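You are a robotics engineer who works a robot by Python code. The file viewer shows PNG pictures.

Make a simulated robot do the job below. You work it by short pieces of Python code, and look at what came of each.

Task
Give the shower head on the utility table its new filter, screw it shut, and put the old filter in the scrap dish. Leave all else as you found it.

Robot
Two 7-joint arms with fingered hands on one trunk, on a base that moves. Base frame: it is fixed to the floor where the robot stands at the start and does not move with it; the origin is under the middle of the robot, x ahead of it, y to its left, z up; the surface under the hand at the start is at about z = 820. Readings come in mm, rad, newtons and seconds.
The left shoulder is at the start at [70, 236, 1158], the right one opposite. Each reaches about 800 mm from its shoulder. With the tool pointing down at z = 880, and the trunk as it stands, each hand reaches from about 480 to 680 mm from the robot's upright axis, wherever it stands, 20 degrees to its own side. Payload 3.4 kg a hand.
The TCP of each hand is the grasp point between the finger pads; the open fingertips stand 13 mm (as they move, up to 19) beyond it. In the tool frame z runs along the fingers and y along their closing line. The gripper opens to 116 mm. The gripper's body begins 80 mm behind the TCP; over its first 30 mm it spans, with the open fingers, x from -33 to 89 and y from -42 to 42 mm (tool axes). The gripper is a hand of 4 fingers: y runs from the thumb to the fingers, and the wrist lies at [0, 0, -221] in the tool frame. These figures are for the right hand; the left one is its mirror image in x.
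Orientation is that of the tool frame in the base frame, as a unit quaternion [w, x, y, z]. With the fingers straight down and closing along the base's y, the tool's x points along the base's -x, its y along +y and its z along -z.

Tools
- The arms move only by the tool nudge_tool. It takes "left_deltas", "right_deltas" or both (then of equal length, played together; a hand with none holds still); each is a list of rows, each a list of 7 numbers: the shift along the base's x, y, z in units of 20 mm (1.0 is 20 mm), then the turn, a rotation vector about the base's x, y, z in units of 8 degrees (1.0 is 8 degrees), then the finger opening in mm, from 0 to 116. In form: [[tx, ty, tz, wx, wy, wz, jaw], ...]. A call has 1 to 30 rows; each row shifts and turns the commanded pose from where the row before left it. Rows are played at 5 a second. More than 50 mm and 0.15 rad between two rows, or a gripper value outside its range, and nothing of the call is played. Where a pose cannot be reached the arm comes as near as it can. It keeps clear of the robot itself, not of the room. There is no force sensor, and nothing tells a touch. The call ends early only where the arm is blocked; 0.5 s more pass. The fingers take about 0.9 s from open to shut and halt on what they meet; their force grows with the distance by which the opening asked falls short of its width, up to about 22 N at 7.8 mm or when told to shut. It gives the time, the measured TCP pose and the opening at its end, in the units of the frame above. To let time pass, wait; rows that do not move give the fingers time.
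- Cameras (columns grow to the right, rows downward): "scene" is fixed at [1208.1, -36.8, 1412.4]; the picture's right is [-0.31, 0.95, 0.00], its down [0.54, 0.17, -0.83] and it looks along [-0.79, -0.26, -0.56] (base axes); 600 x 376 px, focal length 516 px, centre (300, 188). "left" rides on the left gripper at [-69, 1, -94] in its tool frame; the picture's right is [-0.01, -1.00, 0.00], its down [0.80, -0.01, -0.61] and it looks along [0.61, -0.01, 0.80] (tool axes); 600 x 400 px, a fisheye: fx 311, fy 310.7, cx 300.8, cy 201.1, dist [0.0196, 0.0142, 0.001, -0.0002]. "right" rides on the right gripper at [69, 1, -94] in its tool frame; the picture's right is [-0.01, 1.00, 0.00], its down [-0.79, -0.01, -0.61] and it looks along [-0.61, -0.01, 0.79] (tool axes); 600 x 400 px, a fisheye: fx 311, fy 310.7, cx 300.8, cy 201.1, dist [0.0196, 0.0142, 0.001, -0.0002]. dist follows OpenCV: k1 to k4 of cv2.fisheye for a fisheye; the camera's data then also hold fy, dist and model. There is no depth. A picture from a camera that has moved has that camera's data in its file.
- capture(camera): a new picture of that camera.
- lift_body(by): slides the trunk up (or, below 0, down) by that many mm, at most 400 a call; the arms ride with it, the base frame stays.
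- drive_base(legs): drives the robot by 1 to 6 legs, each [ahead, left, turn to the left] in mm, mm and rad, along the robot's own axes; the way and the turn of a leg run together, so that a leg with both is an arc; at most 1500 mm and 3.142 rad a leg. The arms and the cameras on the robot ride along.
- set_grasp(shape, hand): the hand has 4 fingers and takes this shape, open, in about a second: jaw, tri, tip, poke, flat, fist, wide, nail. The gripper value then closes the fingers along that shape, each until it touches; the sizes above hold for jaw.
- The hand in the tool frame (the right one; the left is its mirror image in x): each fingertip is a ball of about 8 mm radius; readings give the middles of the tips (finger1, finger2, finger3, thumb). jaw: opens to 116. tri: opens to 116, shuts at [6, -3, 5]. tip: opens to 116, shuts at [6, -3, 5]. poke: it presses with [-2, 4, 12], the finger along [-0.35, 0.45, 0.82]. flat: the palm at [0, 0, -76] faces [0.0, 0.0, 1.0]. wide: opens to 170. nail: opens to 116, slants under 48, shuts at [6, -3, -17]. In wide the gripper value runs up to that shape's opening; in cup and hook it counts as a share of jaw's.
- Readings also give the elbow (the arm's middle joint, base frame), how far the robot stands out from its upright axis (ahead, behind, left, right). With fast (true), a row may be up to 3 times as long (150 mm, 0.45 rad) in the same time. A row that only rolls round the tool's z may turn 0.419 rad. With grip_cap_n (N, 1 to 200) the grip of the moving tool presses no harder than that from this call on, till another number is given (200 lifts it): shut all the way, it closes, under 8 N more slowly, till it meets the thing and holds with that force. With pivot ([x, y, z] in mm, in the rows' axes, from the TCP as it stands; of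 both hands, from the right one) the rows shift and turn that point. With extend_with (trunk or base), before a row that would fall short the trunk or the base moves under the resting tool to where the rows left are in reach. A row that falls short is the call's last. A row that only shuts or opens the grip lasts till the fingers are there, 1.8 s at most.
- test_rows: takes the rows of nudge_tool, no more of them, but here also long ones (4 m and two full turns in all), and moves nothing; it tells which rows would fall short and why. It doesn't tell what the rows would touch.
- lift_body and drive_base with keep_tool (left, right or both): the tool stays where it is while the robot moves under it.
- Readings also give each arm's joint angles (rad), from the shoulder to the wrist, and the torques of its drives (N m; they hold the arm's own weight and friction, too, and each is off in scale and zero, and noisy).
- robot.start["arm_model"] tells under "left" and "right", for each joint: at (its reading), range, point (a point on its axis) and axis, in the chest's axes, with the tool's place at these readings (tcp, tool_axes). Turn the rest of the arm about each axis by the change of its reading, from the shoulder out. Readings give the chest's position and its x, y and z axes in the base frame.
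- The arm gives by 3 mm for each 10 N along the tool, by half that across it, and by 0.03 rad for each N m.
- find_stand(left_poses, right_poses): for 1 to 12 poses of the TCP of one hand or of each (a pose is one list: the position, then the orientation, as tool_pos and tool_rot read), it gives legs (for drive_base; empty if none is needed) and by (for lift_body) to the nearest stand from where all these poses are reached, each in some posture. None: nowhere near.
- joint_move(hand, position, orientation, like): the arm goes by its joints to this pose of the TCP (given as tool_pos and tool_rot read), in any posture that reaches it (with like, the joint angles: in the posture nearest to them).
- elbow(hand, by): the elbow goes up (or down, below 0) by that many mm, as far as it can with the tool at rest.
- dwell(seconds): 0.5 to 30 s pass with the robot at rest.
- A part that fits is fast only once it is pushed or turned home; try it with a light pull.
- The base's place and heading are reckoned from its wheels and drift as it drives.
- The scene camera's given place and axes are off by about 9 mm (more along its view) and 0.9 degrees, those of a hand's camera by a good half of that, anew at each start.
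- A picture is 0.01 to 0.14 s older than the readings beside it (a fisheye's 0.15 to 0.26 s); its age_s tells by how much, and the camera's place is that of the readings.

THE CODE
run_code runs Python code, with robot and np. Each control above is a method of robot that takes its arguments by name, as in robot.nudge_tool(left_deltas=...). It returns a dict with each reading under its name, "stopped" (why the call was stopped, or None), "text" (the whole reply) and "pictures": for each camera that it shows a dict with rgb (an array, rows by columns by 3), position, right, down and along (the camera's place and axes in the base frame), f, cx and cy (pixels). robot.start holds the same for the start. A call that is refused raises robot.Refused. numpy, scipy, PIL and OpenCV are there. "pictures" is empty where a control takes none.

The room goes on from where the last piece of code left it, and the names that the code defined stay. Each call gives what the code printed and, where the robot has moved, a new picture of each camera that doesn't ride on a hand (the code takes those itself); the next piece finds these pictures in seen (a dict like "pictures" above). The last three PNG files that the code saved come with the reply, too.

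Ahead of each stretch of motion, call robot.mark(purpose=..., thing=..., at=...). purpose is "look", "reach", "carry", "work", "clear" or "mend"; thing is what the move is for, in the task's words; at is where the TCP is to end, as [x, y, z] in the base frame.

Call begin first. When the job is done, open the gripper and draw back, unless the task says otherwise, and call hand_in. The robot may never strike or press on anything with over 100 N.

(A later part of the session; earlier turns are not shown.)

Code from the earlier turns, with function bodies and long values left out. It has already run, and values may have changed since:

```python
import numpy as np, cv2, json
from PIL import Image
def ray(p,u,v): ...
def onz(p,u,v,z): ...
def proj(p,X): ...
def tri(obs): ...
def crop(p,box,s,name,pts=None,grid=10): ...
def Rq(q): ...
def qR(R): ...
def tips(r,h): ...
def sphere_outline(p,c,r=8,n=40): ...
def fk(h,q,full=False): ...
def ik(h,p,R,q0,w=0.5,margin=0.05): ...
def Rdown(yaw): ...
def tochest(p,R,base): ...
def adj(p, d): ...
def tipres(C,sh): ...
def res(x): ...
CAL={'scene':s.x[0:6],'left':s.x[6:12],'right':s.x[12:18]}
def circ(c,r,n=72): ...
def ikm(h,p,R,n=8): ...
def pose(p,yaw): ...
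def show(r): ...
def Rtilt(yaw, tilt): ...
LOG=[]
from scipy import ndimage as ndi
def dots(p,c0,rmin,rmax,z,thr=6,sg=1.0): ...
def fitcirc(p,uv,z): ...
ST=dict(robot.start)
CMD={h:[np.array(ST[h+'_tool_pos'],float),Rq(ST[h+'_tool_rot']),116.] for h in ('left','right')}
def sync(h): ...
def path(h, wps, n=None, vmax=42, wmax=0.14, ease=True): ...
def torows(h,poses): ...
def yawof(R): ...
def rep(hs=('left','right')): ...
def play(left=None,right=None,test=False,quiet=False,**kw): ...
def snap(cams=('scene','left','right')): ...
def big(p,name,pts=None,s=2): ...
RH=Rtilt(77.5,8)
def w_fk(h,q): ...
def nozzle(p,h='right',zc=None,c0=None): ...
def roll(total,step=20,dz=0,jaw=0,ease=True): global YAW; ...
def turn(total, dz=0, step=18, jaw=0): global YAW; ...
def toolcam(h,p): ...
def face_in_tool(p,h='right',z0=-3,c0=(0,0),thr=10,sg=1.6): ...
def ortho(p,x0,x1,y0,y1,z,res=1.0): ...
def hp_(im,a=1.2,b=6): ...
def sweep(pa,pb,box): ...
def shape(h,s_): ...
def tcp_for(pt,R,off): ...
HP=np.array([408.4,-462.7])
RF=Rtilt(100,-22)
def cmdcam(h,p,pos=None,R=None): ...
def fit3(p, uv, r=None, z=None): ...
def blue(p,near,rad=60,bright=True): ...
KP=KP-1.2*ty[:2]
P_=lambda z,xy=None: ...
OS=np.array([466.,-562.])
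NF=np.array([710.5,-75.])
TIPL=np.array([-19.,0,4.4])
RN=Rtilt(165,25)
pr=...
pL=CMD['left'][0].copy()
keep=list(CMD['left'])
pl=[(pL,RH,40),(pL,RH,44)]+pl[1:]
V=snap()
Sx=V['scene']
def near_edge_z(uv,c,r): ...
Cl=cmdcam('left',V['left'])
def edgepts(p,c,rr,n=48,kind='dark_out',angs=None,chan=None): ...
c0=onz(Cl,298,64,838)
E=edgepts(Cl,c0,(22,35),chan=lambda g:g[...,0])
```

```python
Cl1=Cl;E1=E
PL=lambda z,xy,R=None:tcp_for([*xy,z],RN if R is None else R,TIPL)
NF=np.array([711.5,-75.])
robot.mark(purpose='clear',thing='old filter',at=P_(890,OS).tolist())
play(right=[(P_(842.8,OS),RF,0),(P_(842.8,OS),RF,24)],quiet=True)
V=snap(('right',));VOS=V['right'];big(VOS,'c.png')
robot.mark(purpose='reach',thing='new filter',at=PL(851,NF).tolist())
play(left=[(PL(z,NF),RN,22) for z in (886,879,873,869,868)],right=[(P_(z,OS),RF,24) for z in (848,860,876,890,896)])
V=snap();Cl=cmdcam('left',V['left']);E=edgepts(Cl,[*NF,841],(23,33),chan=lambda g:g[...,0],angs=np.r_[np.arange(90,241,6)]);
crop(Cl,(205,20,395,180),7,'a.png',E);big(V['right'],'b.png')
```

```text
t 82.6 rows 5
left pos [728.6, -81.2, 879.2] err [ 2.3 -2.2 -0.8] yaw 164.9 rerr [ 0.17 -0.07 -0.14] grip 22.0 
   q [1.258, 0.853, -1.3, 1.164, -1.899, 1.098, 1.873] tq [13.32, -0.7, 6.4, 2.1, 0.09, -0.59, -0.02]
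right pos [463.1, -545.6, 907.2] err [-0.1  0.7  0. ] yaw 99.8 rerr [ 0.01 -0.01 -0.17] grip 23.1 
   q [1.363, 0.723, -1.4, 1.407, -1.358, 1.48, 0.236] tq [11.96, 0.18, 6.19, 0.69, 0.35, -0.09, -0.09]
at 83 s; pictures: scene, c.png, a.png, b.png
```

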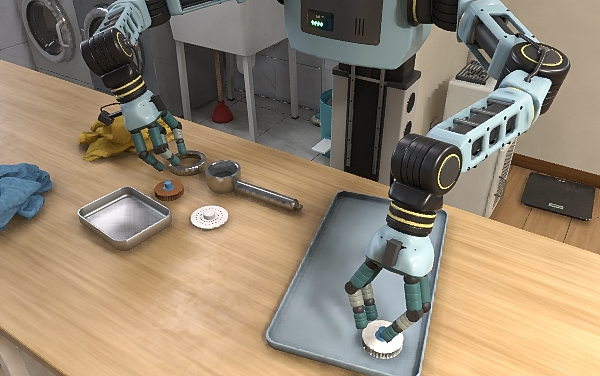

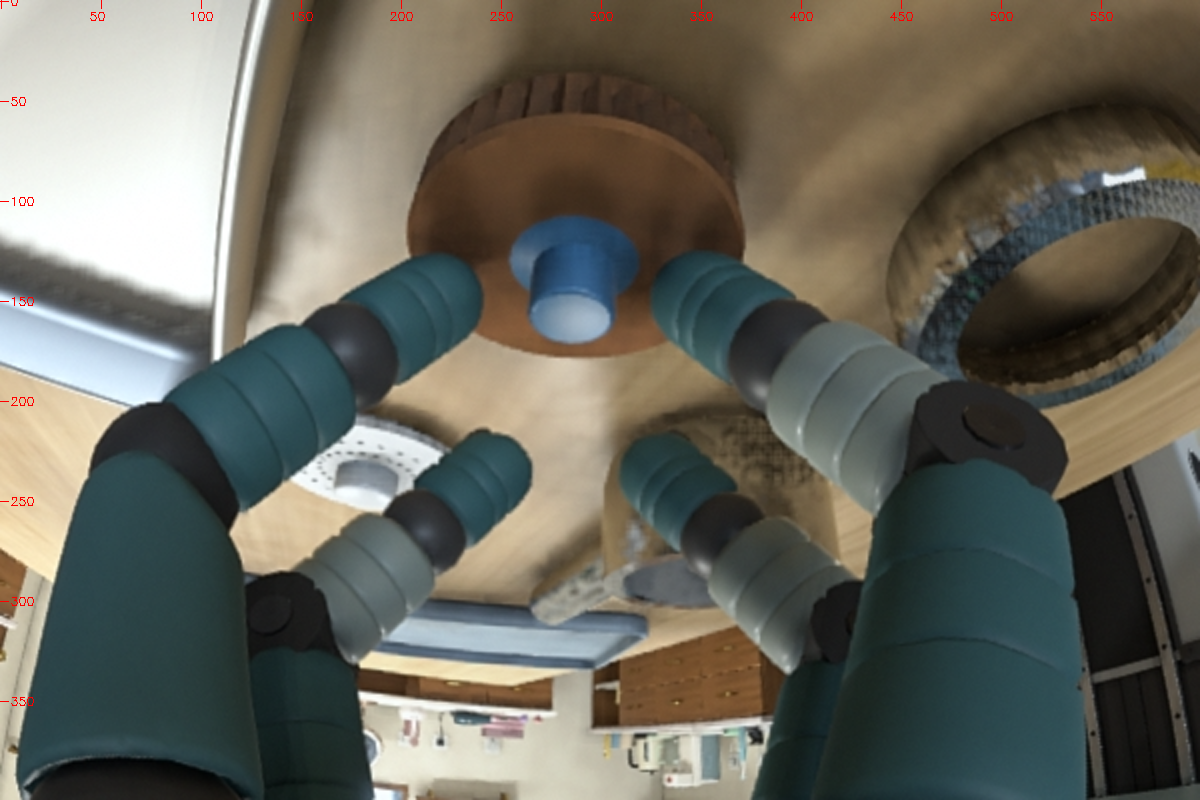

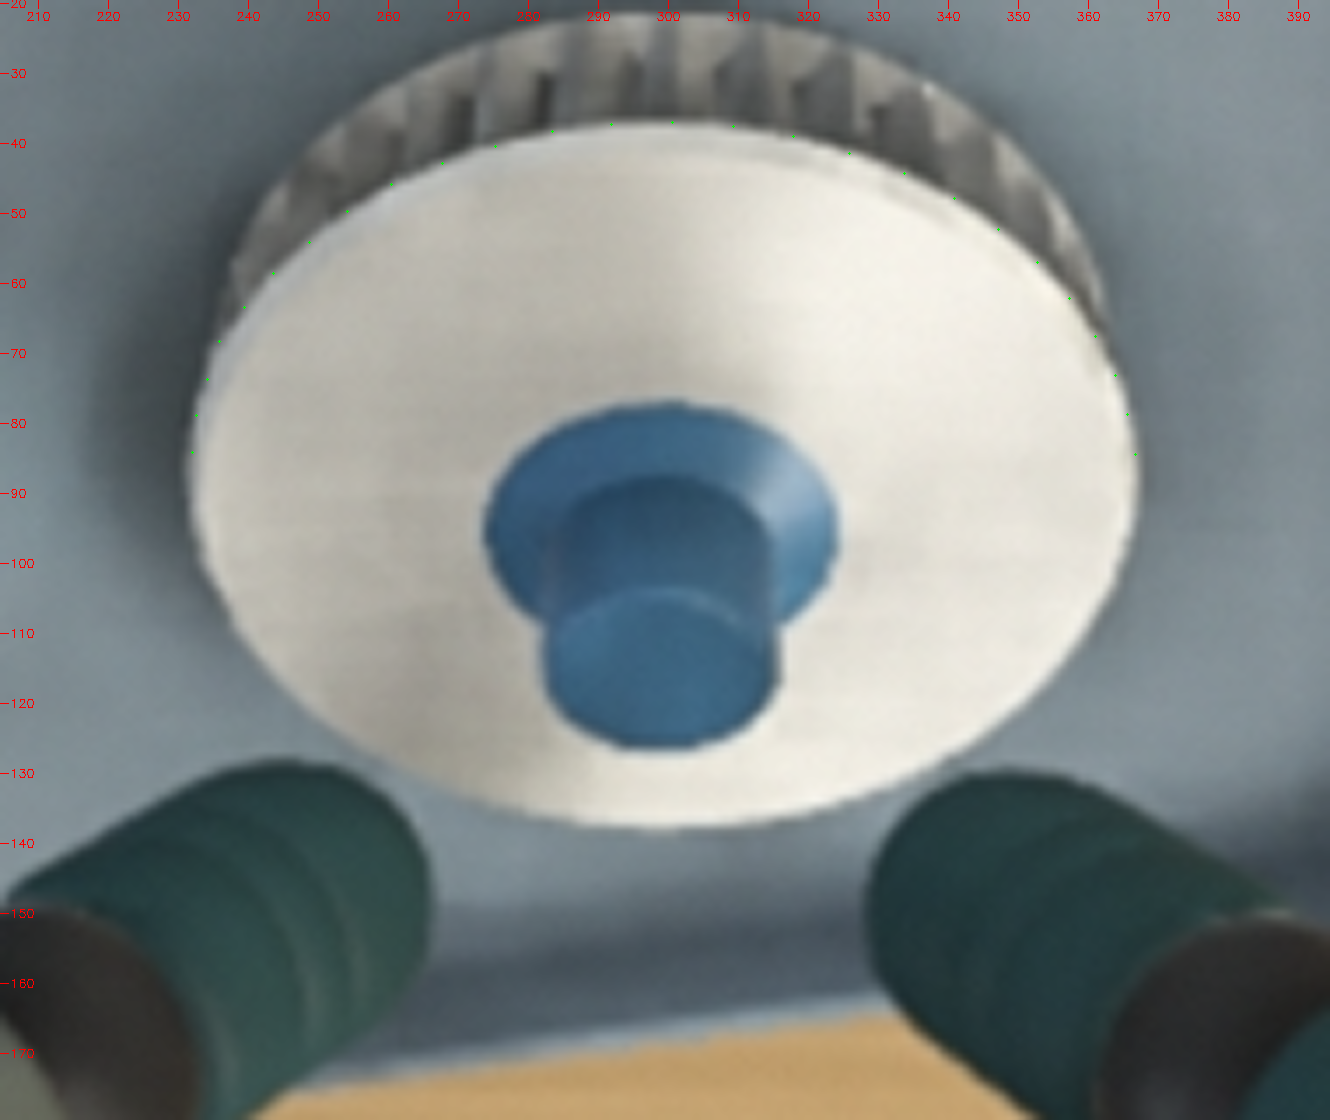

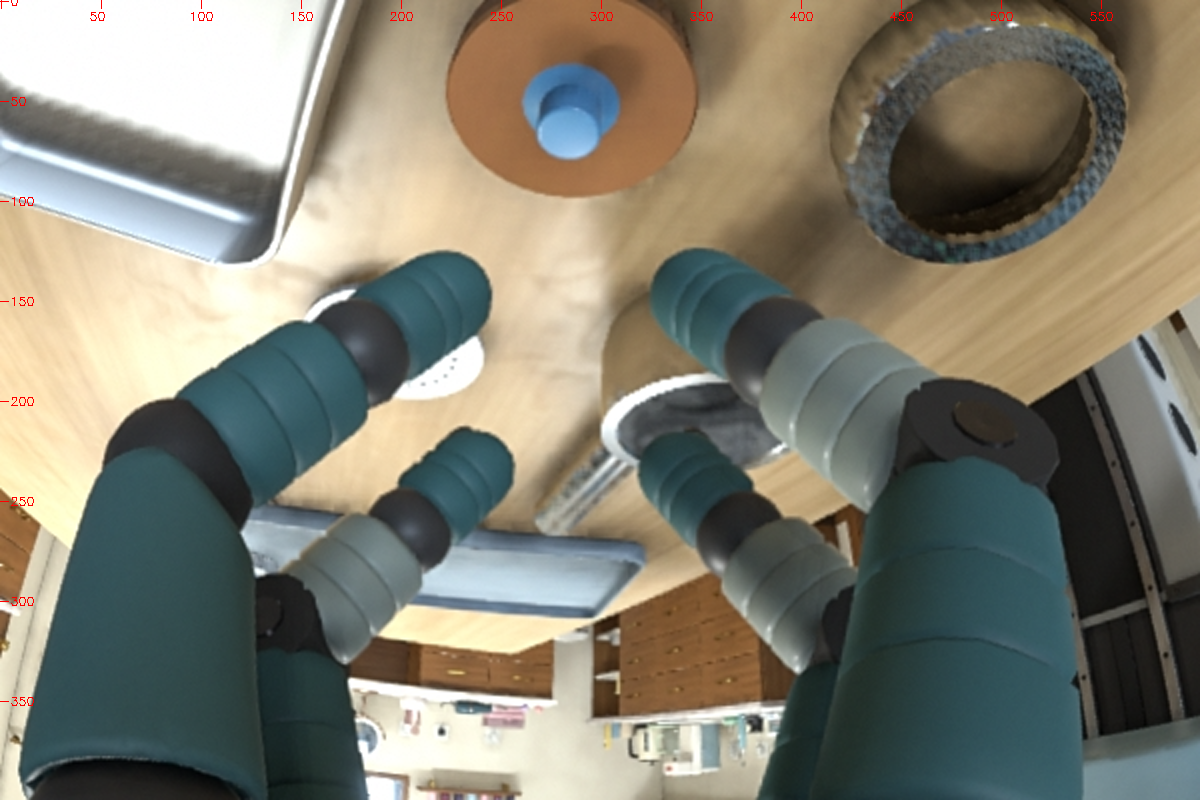

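```python
print('knob top',tri([(Cl1,297.6,83.5),(Cl,299,115)]))
E=edgepts(Cl,[*NF,841],(23,33),chan=lambda g:g[...,0],angs=np.r_[np.arange(0,360,8)])
for z in (836,838,840,842): print(z,fit3(Cl1,E1,z=z),fit3(Cl,E,z=z))
# old filter, from the right camera: low view and high view
Cr=cmdcam('right',V['right']);Cr0=cmdcam('right',VOS,P_(842.8,OS),RF)
print('old knob',tri([(Cr0,285.3,158.7),(Cr,284,67.5)]))
red=lambda g:g[...,0]-1.3*g[...,1]
Ea=edgepts(Cr,[*OS,835],(22,34),chan=red,angs=np.arange(10,191,8));Eb=edgepts(Cr0,[*OS,835],(22,34),chan=red,angs=[-5,0,5,10,90,95,100,105,110,190,195,200,205])
for z in (831,833,835,837): print(z,fit3(Cr,Ea,z=z),fit3(Cr0,Eb,z=z))
t=toolcam('left',V['left']);print(proj(t,[-19,0,4.4]))
```

```text
knob top (array([718.92653899, -76.35490405, 845.16973103]), [array([ 1.2, -0.1]), array([-1.4,  0.1])])
836 (array([715.94, -76.21,  29.78]), np.float64(0.53)) (array([715.95, -75.43,  29.98]), np.float64(3.91))
838 (array([714.46, -75.78,  29.3 ]), np.float64(0.52)) (array([714.17, -74.93,  29.39]), np.float64(3.83))
840 (array([712.97, -75.36,  28.82]), np.float64(0.51)) (array([712.38, -74.43,  28.8 ]), np.float64(3.75))
842 (array([711.48, -74.94,  28.34]), np.float64(0.5)) (array([710.59, -73.93,  28.21]), np.float64(3.68))
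old knob (array([ 465.38075517, -554.5196491 ,  842.20905539]), [array([-3.4,  0.1]), array([ 2.6, -0. ])])
831 (array([ 466.46, -556.22,   29.78]), np.float64(0.21)) (array([ 464.47, -556.94,   30.05]), np.float64(1.54))
833 (array([ 466.56, -557.46,   29.33]), np.float64(0.21)) (array([ 464.68, -559.02,   29.26]), np.float64(1.5))
835 (array([ 466.65, -558.69,   28.87]), np.float64(0.2)) (array([ 464.9 , -561.09,   28.48]), np.float64(1.46))
837 (array([ 466.75, -559.93,   28.41]), np.float64(0.2)) (array([ 465.11, -563.16,   27.7 ]), np.float64(1.42))
[[295.1634999  146.10223407]]
at 83 s; pictures: none, as the robot has not moved
```

```python
TIPL=np.array([-19.,-0.8,4.4]);NF=np.array([713.7,-74.8])
play(left=[(PL(z,NF),RN,j) for z,j in ((862,22),(855,22),(851,18.5),(849,18.5))]);print(ST['left_fingertips'])
V=snap(('left','scene'));Cl=cmdcam('left',V['left'])
E=edgepts(Cl,[*NF,838.5],(25,33),chan=lambda g:g[...,0],angs=np.r_[np.arange(80,251,8),335,340,345,350,355])
print(fit3(Cl,E,r=29.2))
crop(Cl,(195,30,405,200),7,'a.png',np.vstack([E,proj(Cl,tips(ST,'left'))]));crop(V['scene'],(335,280,440,370),10,'b.png')
```

```text
t 83.7 rows 4
left pos [729.6, -80.4, 861.3] err [ 1.3 -0.9  0.3] yaw 164.7 rerr [ 0.1   0.05 -0.28] grip 17.0 
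   q [1.23, 0.833, -1.304, 1.126, -1.904, 1.059, 1.861] tq [13.45, -0.18, 6.15, 1.81, 0.0, -0.45, 0.02]
[[-18.7, 16.3, 5.5], [19.0, 17.1, 5.4], [19.4, -16.4, 4.1], [-20.1, -16.8, 5.0]]
(array([712.98, -74.68, 839.13]), np.float64(0.5))
at 84 s; pictures: scene, a.png, b.png
```

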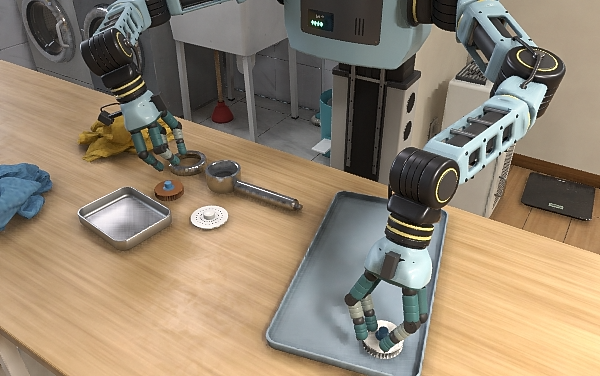

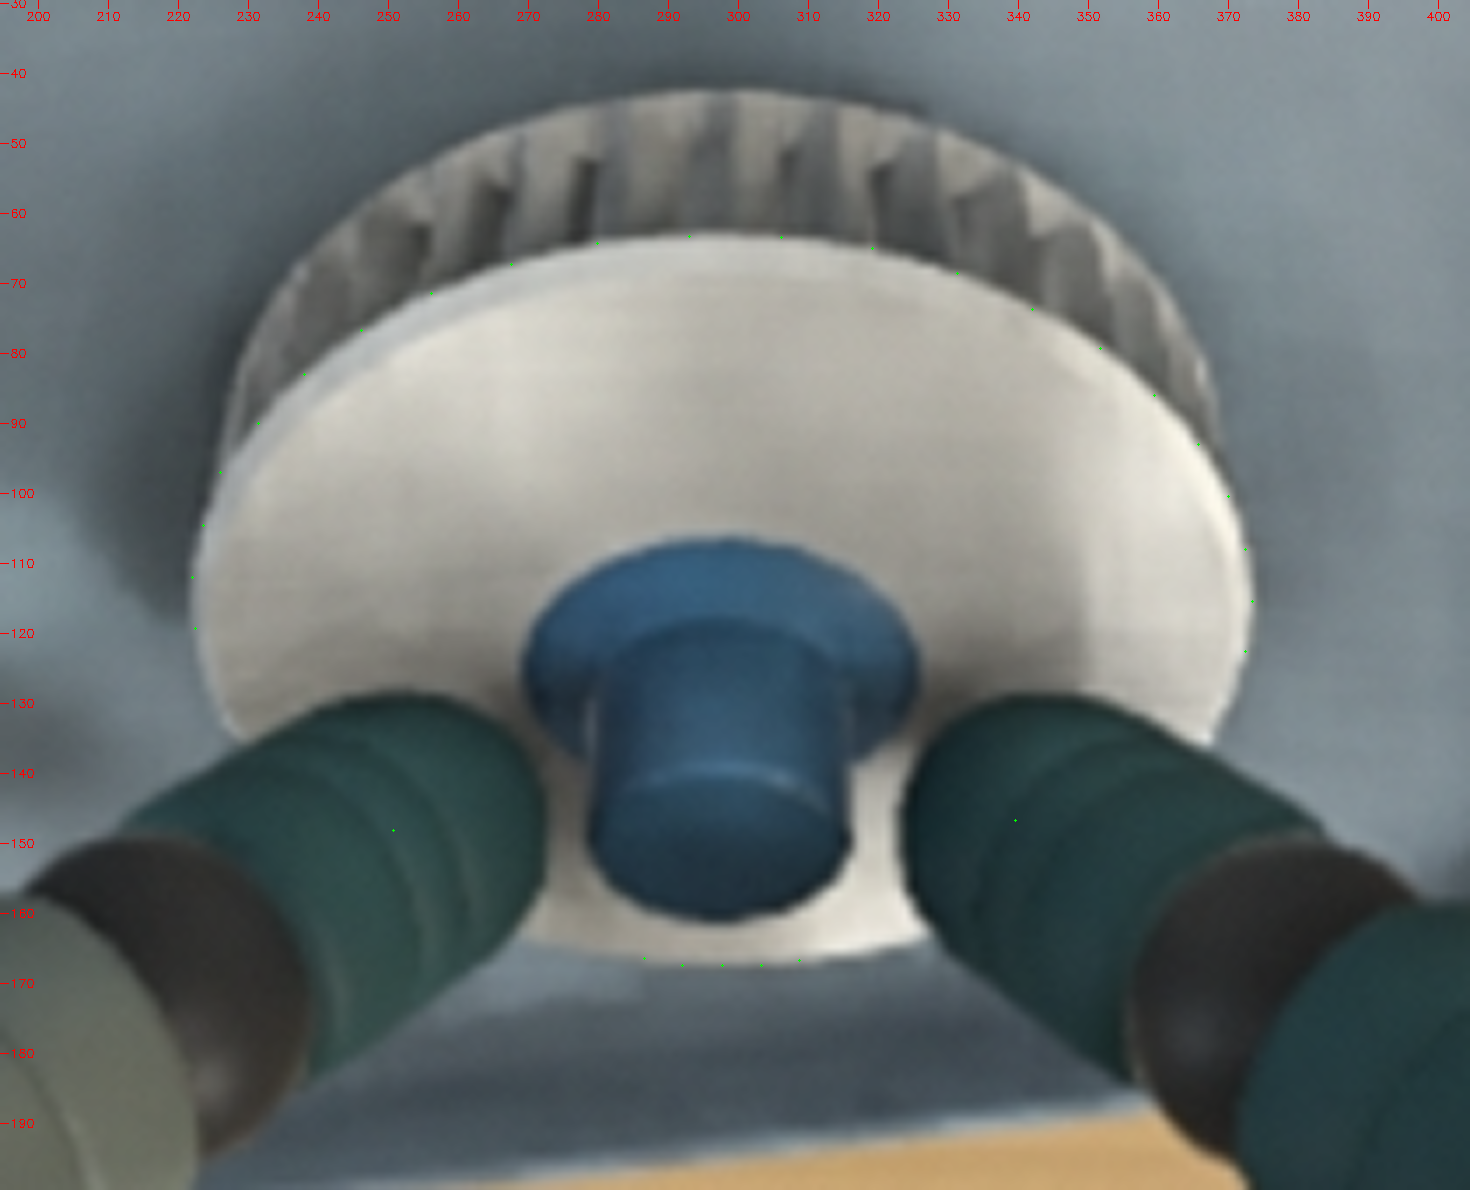

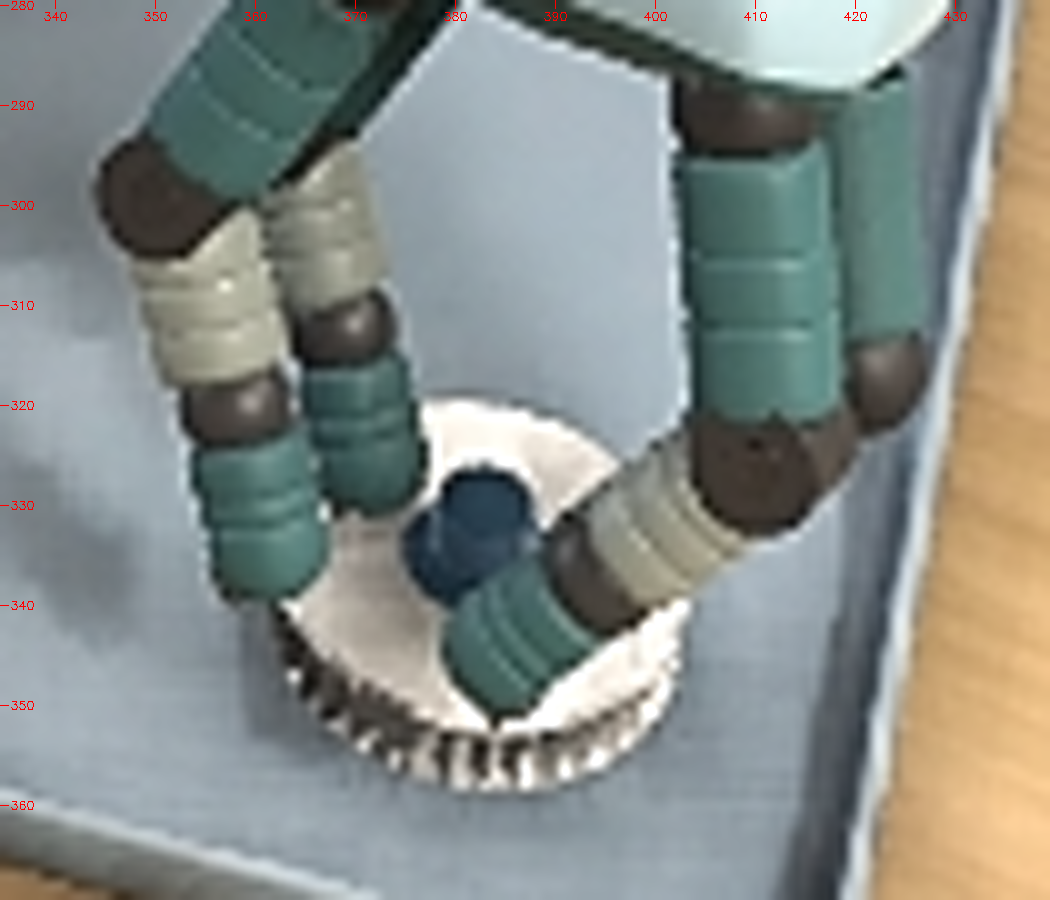

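```python
play(left=[(PL(847.1,NF),RN,18.5)],quiet=True)
play(left=[(PL(847.1,NF),RN,0)],grip_cap_n=8);print(ST['left_fingertips'])
V=snap(('left',));a=crop(V['left'],(195,30,405,200),4,'a.png')
robot.mark(purpose='carry',thing='new filter',at=PL(900,HP).tolist())
play(left=[(PL(z,NF),RN,0) for z in (850,855,863,872)]);print(ST['left_fingertips'])
V=snap(('left','scene'));b=crop(V['left'],(195,30,405,200),4,'a.png');Image.fromarray(np.hstack([a,b])).save('a.png');crop(V['scene'],(335,280,440,370),10,'b.png')
```

```text
t 85.6 rows 1
left pos [729.5, -80.9, 861.5] err [ 1.2 -1.4  2.4] yaw 164.8 rerr [-0.05 -0.04 -0.19] grip 6.3 
   q [1.23, 0.829, -1.304, 1.119, -1.902, 1.058, 1.859] tq [11.81, 0.24, 5.46, 2.08, 0.02, -0.35, 0.01]
[[-18.3, 13.4, 4.1], [18.8, 5.7, 4.9], [18.9, -6.8, 4.6], [-18.1, -14.3, 3.6]]
t 87.0 rows 4
left pos [728.6, -82.2, 883.8] err [ 0.3 -2.7 -0.2] yaw 164.8 rerr [ 0.06 -0.05 -0.17] grip 6.0 
   q [1.265, 0.848, -1.292, 1.157, -1.901, 1.11, 1.869] tq [14.59, -0.35, 6.2, 2.01, 0.09, -0.43, 0.07]
[[-18.8, 12.5, 3.8], [18.1, 5.7, 4.1], [20.2, -7.4, 4.2], [-17.6, -12.4, 4.7]]
at 87 s; pictures: scene, a.png, b.png
```

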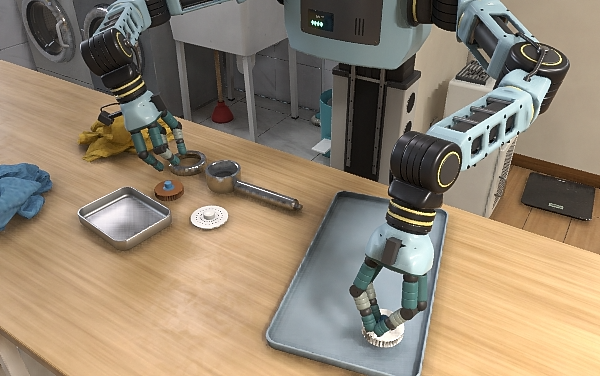

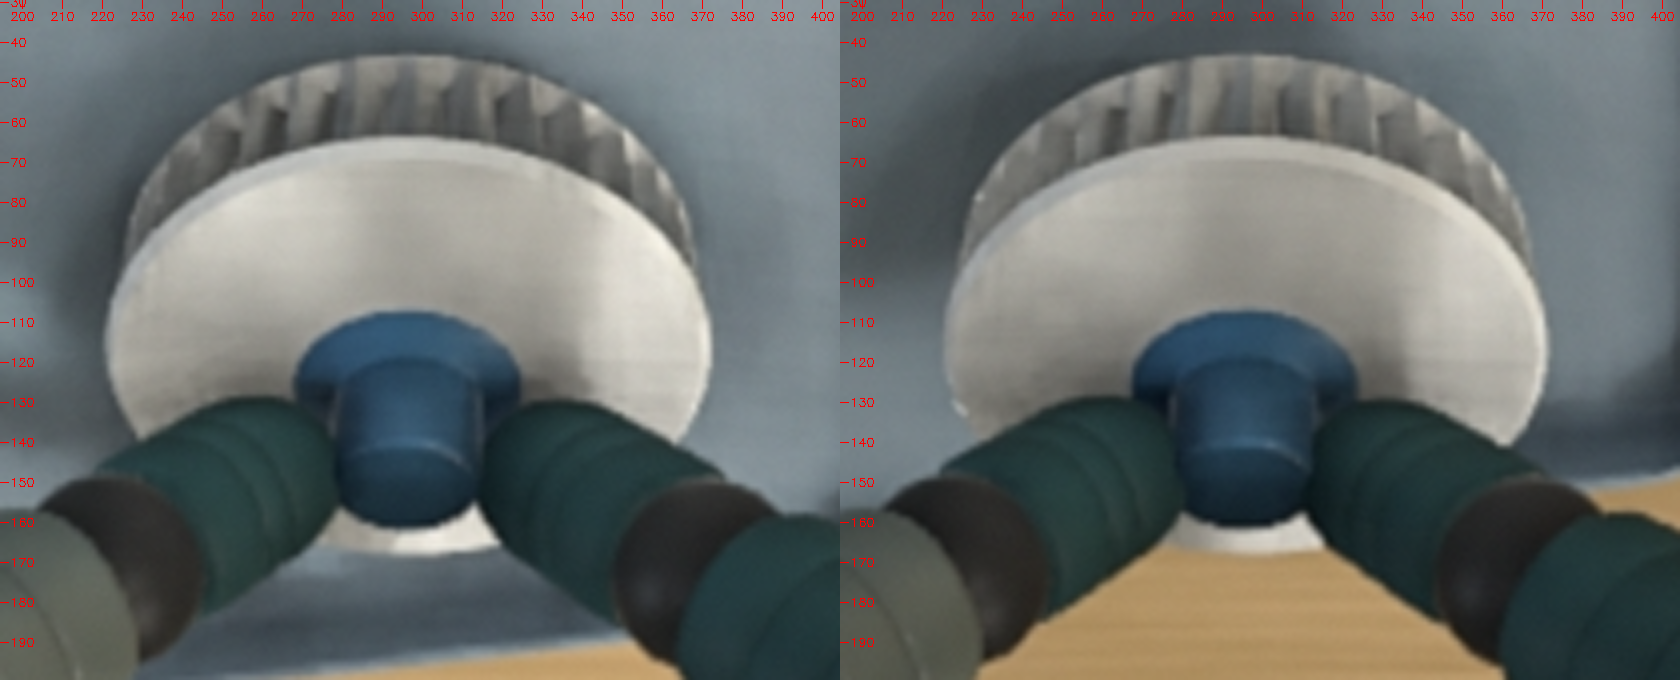

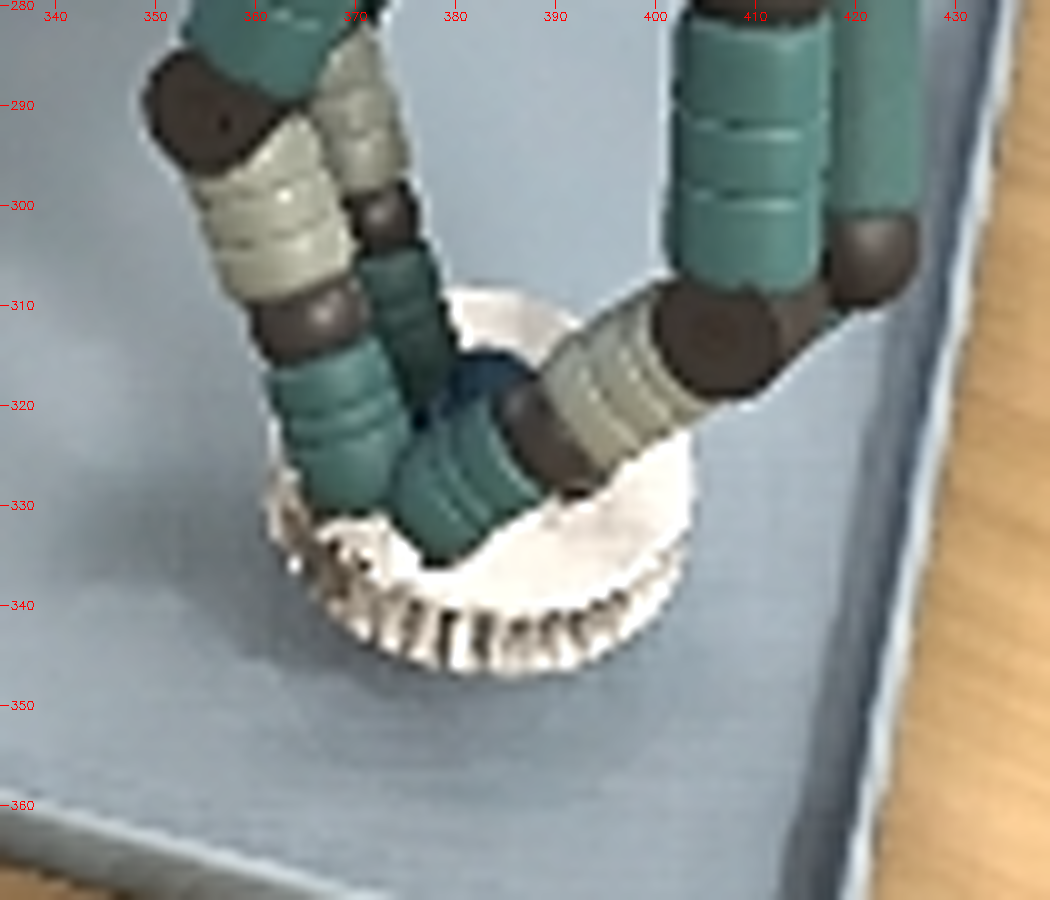

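```python
RI=Rtilt(100,25);HB=np.array([408.3,-463.0])
pl=path('left',[(PL(905,NF*0.8+HB*0.2,Rtilt(152,25)),Rtilt(152,25),0),(PL(915,NF*0.2+HB*0.8,Rtilt(112,25)),Rtilt(112,25),0),(PL(899,HB,RI),RI,0)],vmax=40)
r=play(left=pl,test=True)
if 'every row' in r['text']:
    play(left=pl);print(ST['left_fingertips'])
    V=snap();Cl=cmdcam('left',V['left'])
    Mh=np.vstack([circ([*HB,864],35.3),circ([*HB,864],30.2),circ([*HB,889],29.2),circ([*HB,875.5],29.2)])
    crop(Cl,(195,0,405,190),7,'a.png',proj(Cl,Mh));crop(V['right'],(270,150,440,290),8,'b.png');crop(V['scene'],(190,130,260,200),14,'c.png')
```

```text
15 every row is in reach
left fingertips at the last pose, as now bent (base frame): [[396.0, -466.0, 900.0], [410.0, -499.0, 916.0], [422.0, -497.0, 916.0], [421.0, -463.0, 899.0]]
t 91.1 rows 15
left pos [411.5, -479.1, 912.4] err [ 1.3 -0.8  1.4] yaw 100.0 rerr [ 0.01 -0.03 -0.02] grip 6.2 
   q [1.309, 0.265, -1.431, 1.71, -1.934, 1.25, 1.85] tq [12.85, -2.91, 7.5, 2.56, 0.09, -0.49, 0.0]
[[-18.3, 12.7, 5.3], [18.1, 5.7, 4.1], [20.2, -7.4, 4.2], [-17.6, -12.4, 4.7]]
at 91 s; pictures: scene, a.png, b.png, c.png
```

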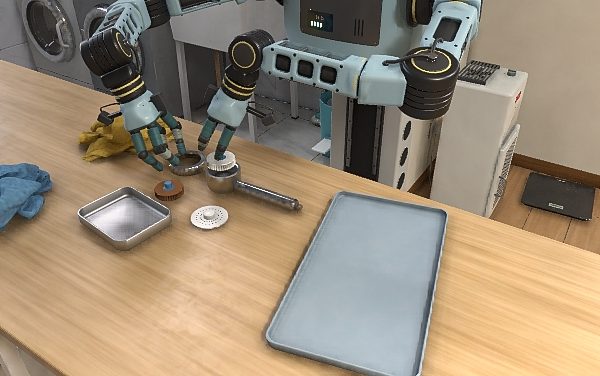

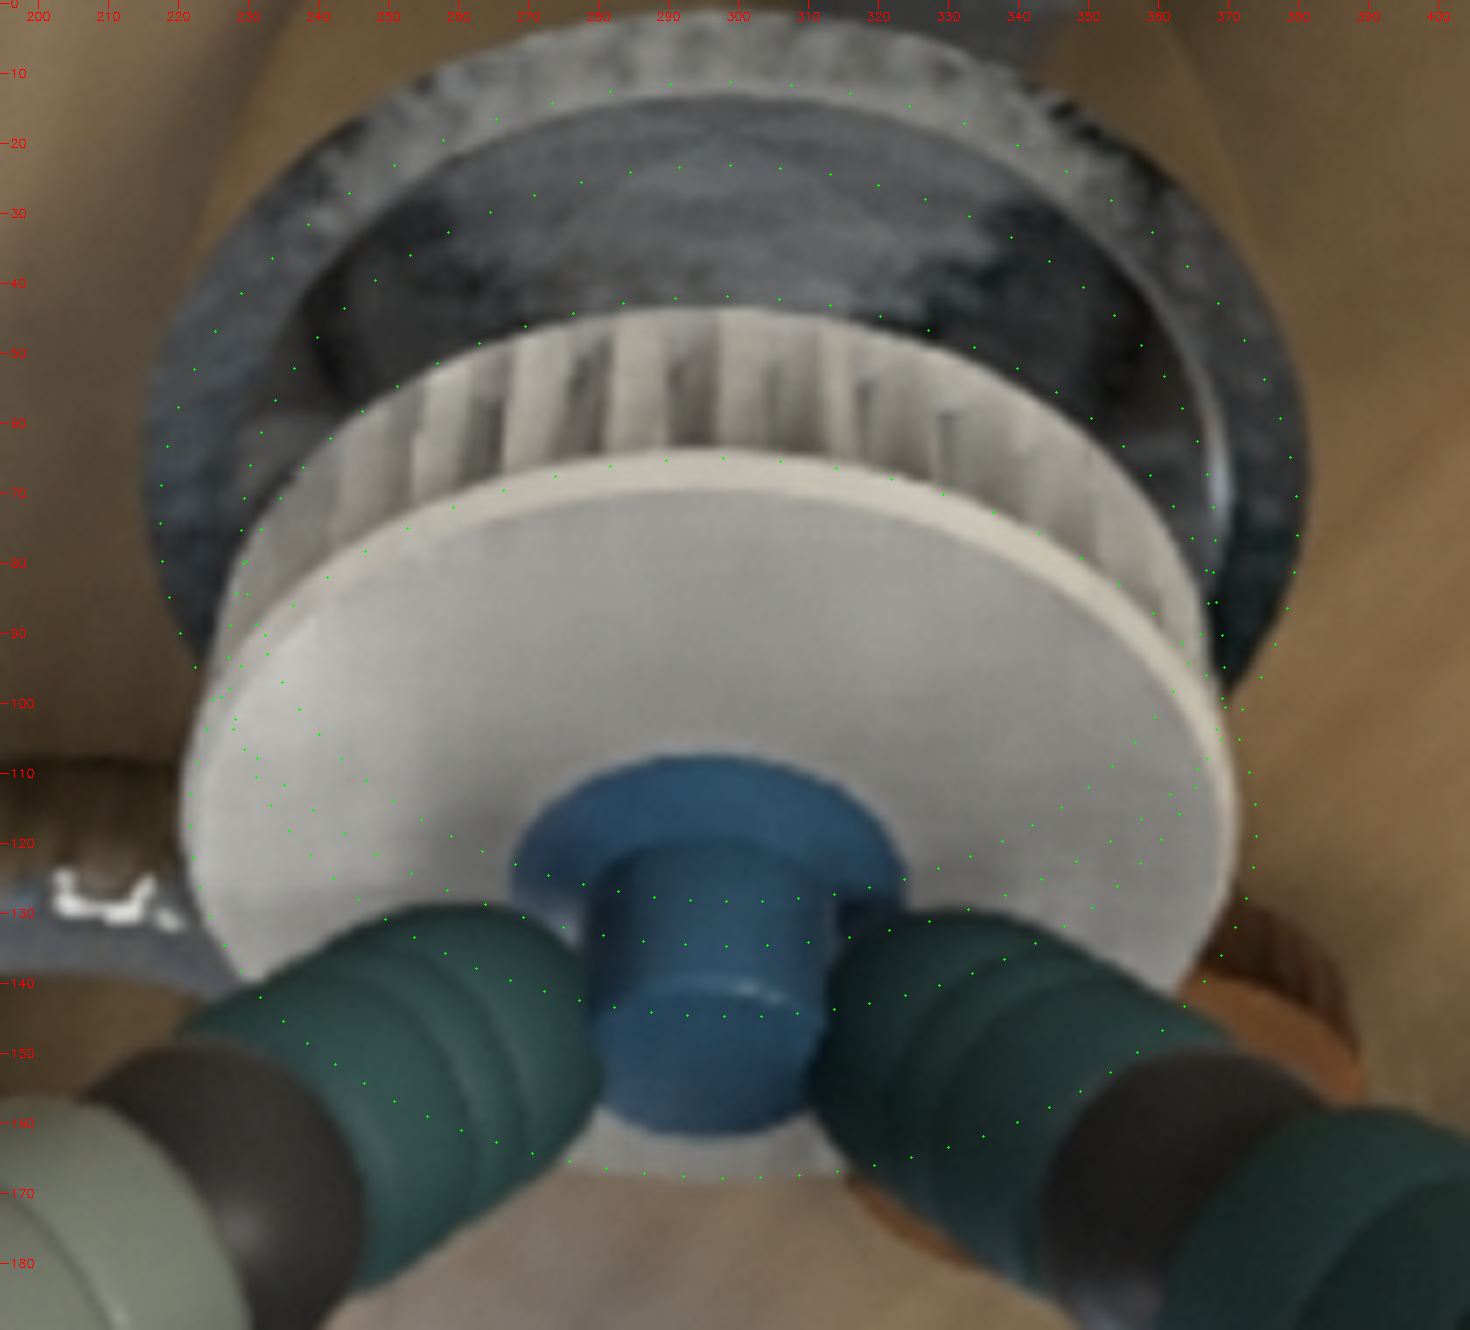

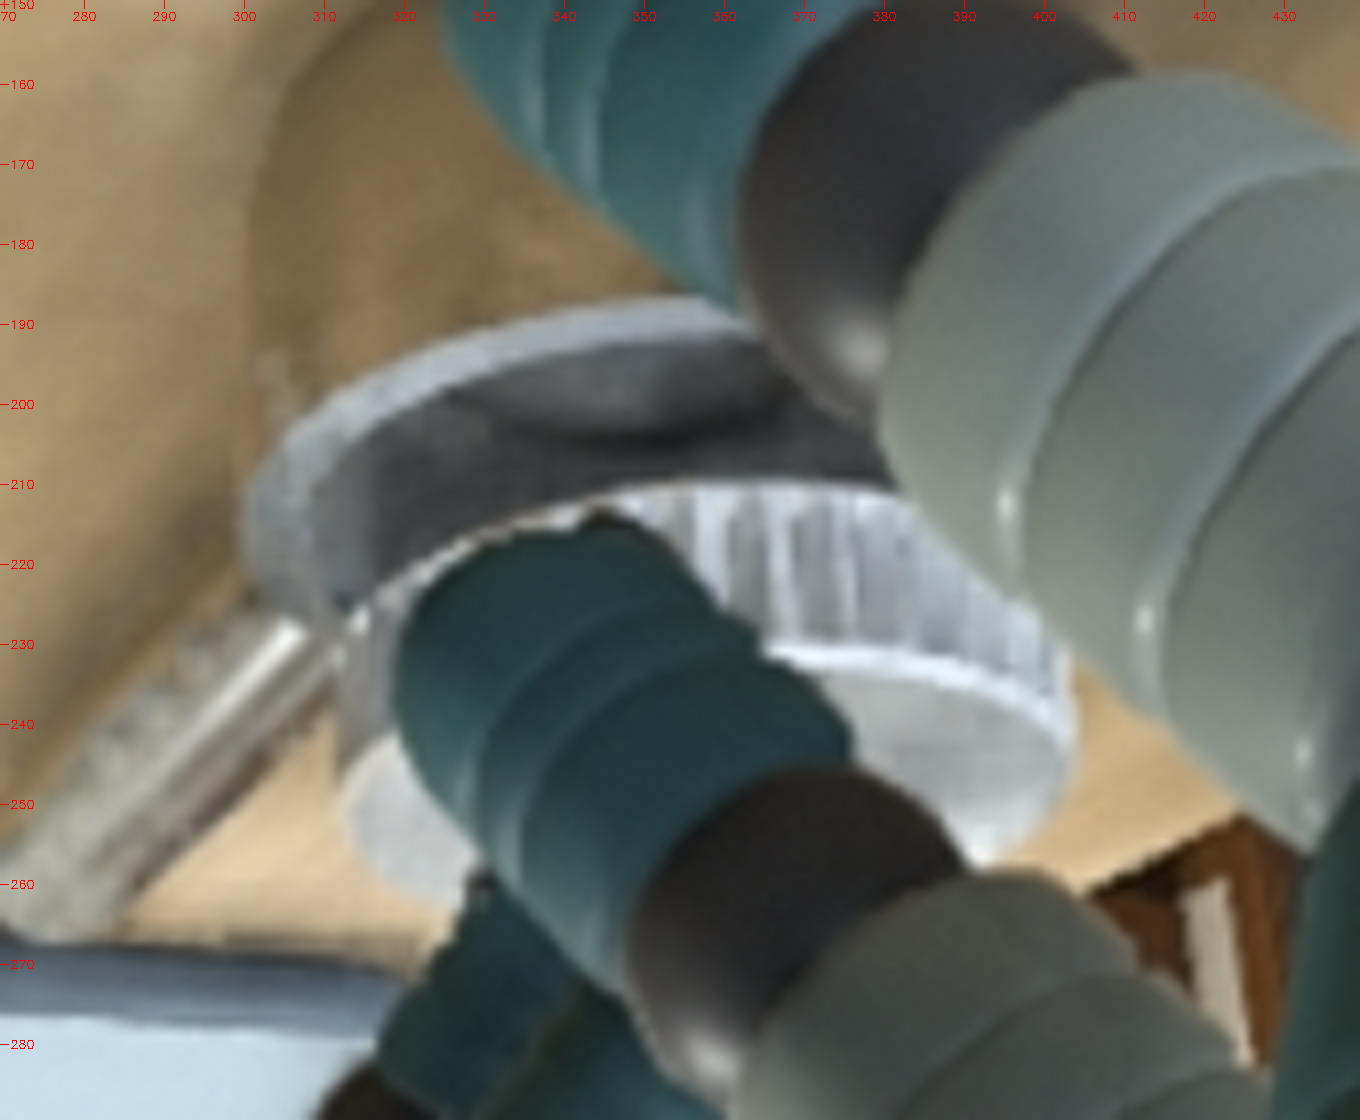

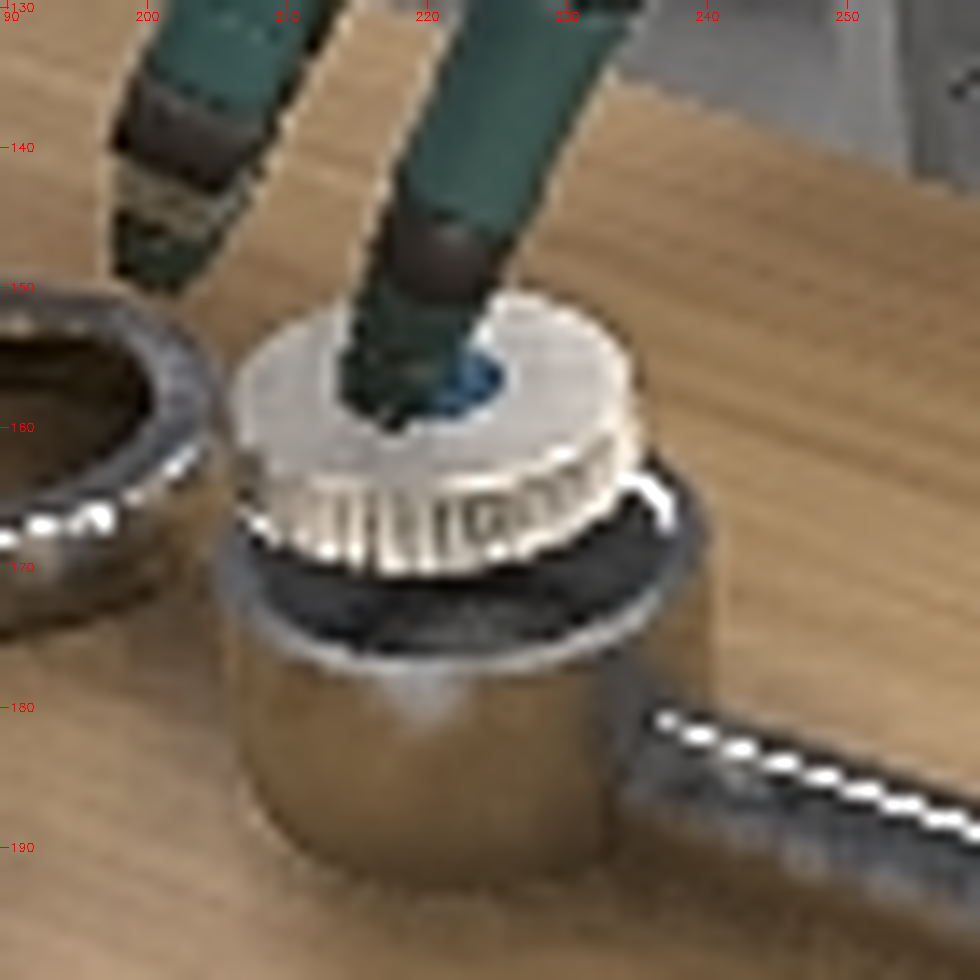

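```python
rimL=[(214.8,66),(217,50),(225,32),(235.5,20.5),(250,10.5),(299,0.8),(340,9.5),(360,21),(373,38),(381,60),(381.2,70),(379,83),(373,95),(217,83),(222,93)]
for z in (862,864,866): print('rim',z,fit3(Cl,rimL,z=z))
for rr in (34.8,35.3,35.8): print('rim r',rr,fit3(Cl,rimL,r=rr))
filL=[(220.2,115),(221.5,127),(226,136),(371.2,116),(370,126),(366,135),(296,168),(280,167),(310,167.5),(296,68.8),(270,73),(322,72.5),(250,81.5),(345,82.5),(232,95),(361,95)]
for rr in (28.8,29.2): print('filter',rr,fit3(Cl,filL,r=rr))
# reference: old filter seated, seen by the right camera
i=[k for k,(c,p,s_) in enumerate(LOG) if c=='right' and abs(s_['time']-69.6)<0.05][0]
Cq=adj(LOG[i][1],CAL['right'])
rimR=[(178.8,100),(182,82),(192,62),(210,45),(240,31.5),(280,26.5),(320,32.5),(350,47),(372,68),(384,95),(385,110),(382,125),(285,179.5),(260,178),(310,177.5),(182,120),(190,135)]
filR=[(209.3,82),(211,72),(211.5,100),(218,115),(358.5,88),(357,103),(350,118),(285,141.5),(265,140),(305,140)]
for z in (862,864,866): print('R rim',z,fit3(Cq,rimR,z=z),'filter',fit3(Cq,filR,z=z-13.5))
Sx=V['scene']
for uv,z in (((220.5,157.3),889),((222.7,168.3),864)): print(onz(Sx,*uv,z))
```

```text
rim 862 (array([ 407.4 , -460.29,   36.22]), np.float64(0.42))
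rim 864 (array([ 407.14, -458.68,   35.54]), np.float64(0.41))
rim 866 (array([ 406.89, -457.07,   34.87]), np.float64(0.41))
rim r 34.8 (array([ 406.86, -456.91,  866.2 ]), np.float64(0.4))
rim r 35.3 (array([ 407.05, -458.1 ,  864.73]), np.float64(0.41))
rim r 35.8 (array([ 407.24, -459.29,  863.25]), np.float64(0.42))
filter 28.8 (array([ 407.82, -464.63,  888.62]), np.float64(0.7))
filter 29.2 (array([ 408.02, -465.89,  887.5 ]), np.float64(0.71))
Traceback (most recent call last):
  File "code54", line 8, in <module>
    i=[k for k,(c,p,s_) in enumerate(LOG) if c=='right' and abs(s_['time']-69.6)<0.05][0]
                                                                ~~^^^^^^^^
KeyError: 'time'
at 91 s; pictures: none, as the robot has not moved
```

```python
i=[k for k,(c,p,s_) in enumerate(LOG) if c=='right' and abs(s_.get('time',0)-69.6)<0.05][0]
Cq=adj(LOG[i][1],CAL['right'])
rimR=[(178.8,100),(182,82),(192,62),(210,45),(240,31.5),(280,26.5),(320,32.5),(350,47),(372,68),(384,95),(385,110),(382,125),(285,179.5),(260,178),(310,177.5),(182,120),(190,135)]
filR=[(209.3,82),(211,72),(211.5,100),(218,115),(358.5,88),(357,103),(350,118),(285,141.5),(265,140),(305,140)]
for z in (860,862,864,866): print('R rim',z,fit3(Cq,rimR,z=z),'filter',[fit3(Cq,filR,z=z-dz)[0] for dz in (12,13.5,15)])
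Sx=V['scene']
for uv,z in (((220.5,157.3),889),((222.7,168.3),864)): print(onz(Sx,*uv,z))
Cr=cmdcam('right',V['right'])
rimRR=[(299.7,215),(301,206),(310,198),(330,190.3),(355,186.3),(303,224)]
filRR=[(312,247),(313.5,255),(320,261),(403.7,240),(402,249),(395,256)]
filRb=[(365,209),(345,211.3),(328,217),(315,225.5),(380,210.5)]
print('rim from right',fit3(Cr,rimRR,r=35.5),fit3(Cr,rimRR,z=863))
print('filter from right',fit3(Cr,filRR,r=28.8),fit3(Cr,filRR,z=889),fit3(Cr,filRb,z=875.5))
```

```text
R rim 860 (array([ 407.94, -464.09,   35.95]), np.float64(0.62)) filter [array([ 407.77, -466.76,   27.7 ]), array([ 407.68, -465.54,   28.17]), array([ 407.58, -464.33,   28.63])]
R rim 862 (array([ 408.09, -466.04,   35.03]), np.float64(0.6)) filter [array([ 407.9 , -468.38,   27.09]), array([ 407.81, -467.17,   27.55]), array([ 407.71, -465.95,   28.01])]
R rim 864 (array([ 408.23, -467.98,   34.1 ]), np.float64(0.59)) filter [array([ 408.04, -470.01,   26.47]), array([ 407.94, -468.79,   26.94]), array([ 407.84, -467.57,   27.4 ])]
R rim 866 (array([ 408.38, -469.92,   33.18]), np.float64(0.57)) filter [array([ 408.17, -471.63,   25.86]), array([ 408.07, -470.41,   26.32]), array([ 407.97, -469.2 ,   26.78])]
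[ 409.41130289 -459.1477716   889.        ]
[ 410.23124021 -456.25091503  864.        ]
rim from right (array([ 407.51, -454.74,  858.49]), np.float64(0.64)) (array([ 410.48, -462.78,   33.85]), np.float64(0.61))
filter from right (array([ 408.73, -468.58,  891.15]), np.float64(0.7)) (array([ 406.76, -463.41,   29.68]), np.float64(0.71)) (array([ 406.04, -463.36,   29.39]), np.float64(0.33))
at 91 s; pictures: none, as the robot has not moved
```

```python
HB=HB+[-0.4,3.4]
play(left=[(PL(895,HB,RI),RI,0),(PL(890,HB,RI),RI,0),(PL(888,HB,RI),RI,0)])
V=snap();Cl=cmdcam('left',V['left'])
crop(Cl,(195,0,405,190),7,'a.png');crop(V['right'],(270,150,440,290),8,'b.png');crop(V['scene'],(190,130,260,200),14,'c.png')
```

```text
t 92.1 rows 3
left pos [411.6, -475.6, 901.1] err [ 1.8 -0.7  1.1] yaw 100.0 rerr [ 0.01 -0.03 -0.02] grip 6.2 
   q [1.292, 0.279, -1.445, 1.721, -1.951, 1.234, 1.85] tq [12.69, -3.75, 7.34, 2.42, -0.02, -0.59, -0.02]
at 92 s; pictures: scene, a.png, b.png, c.png
```

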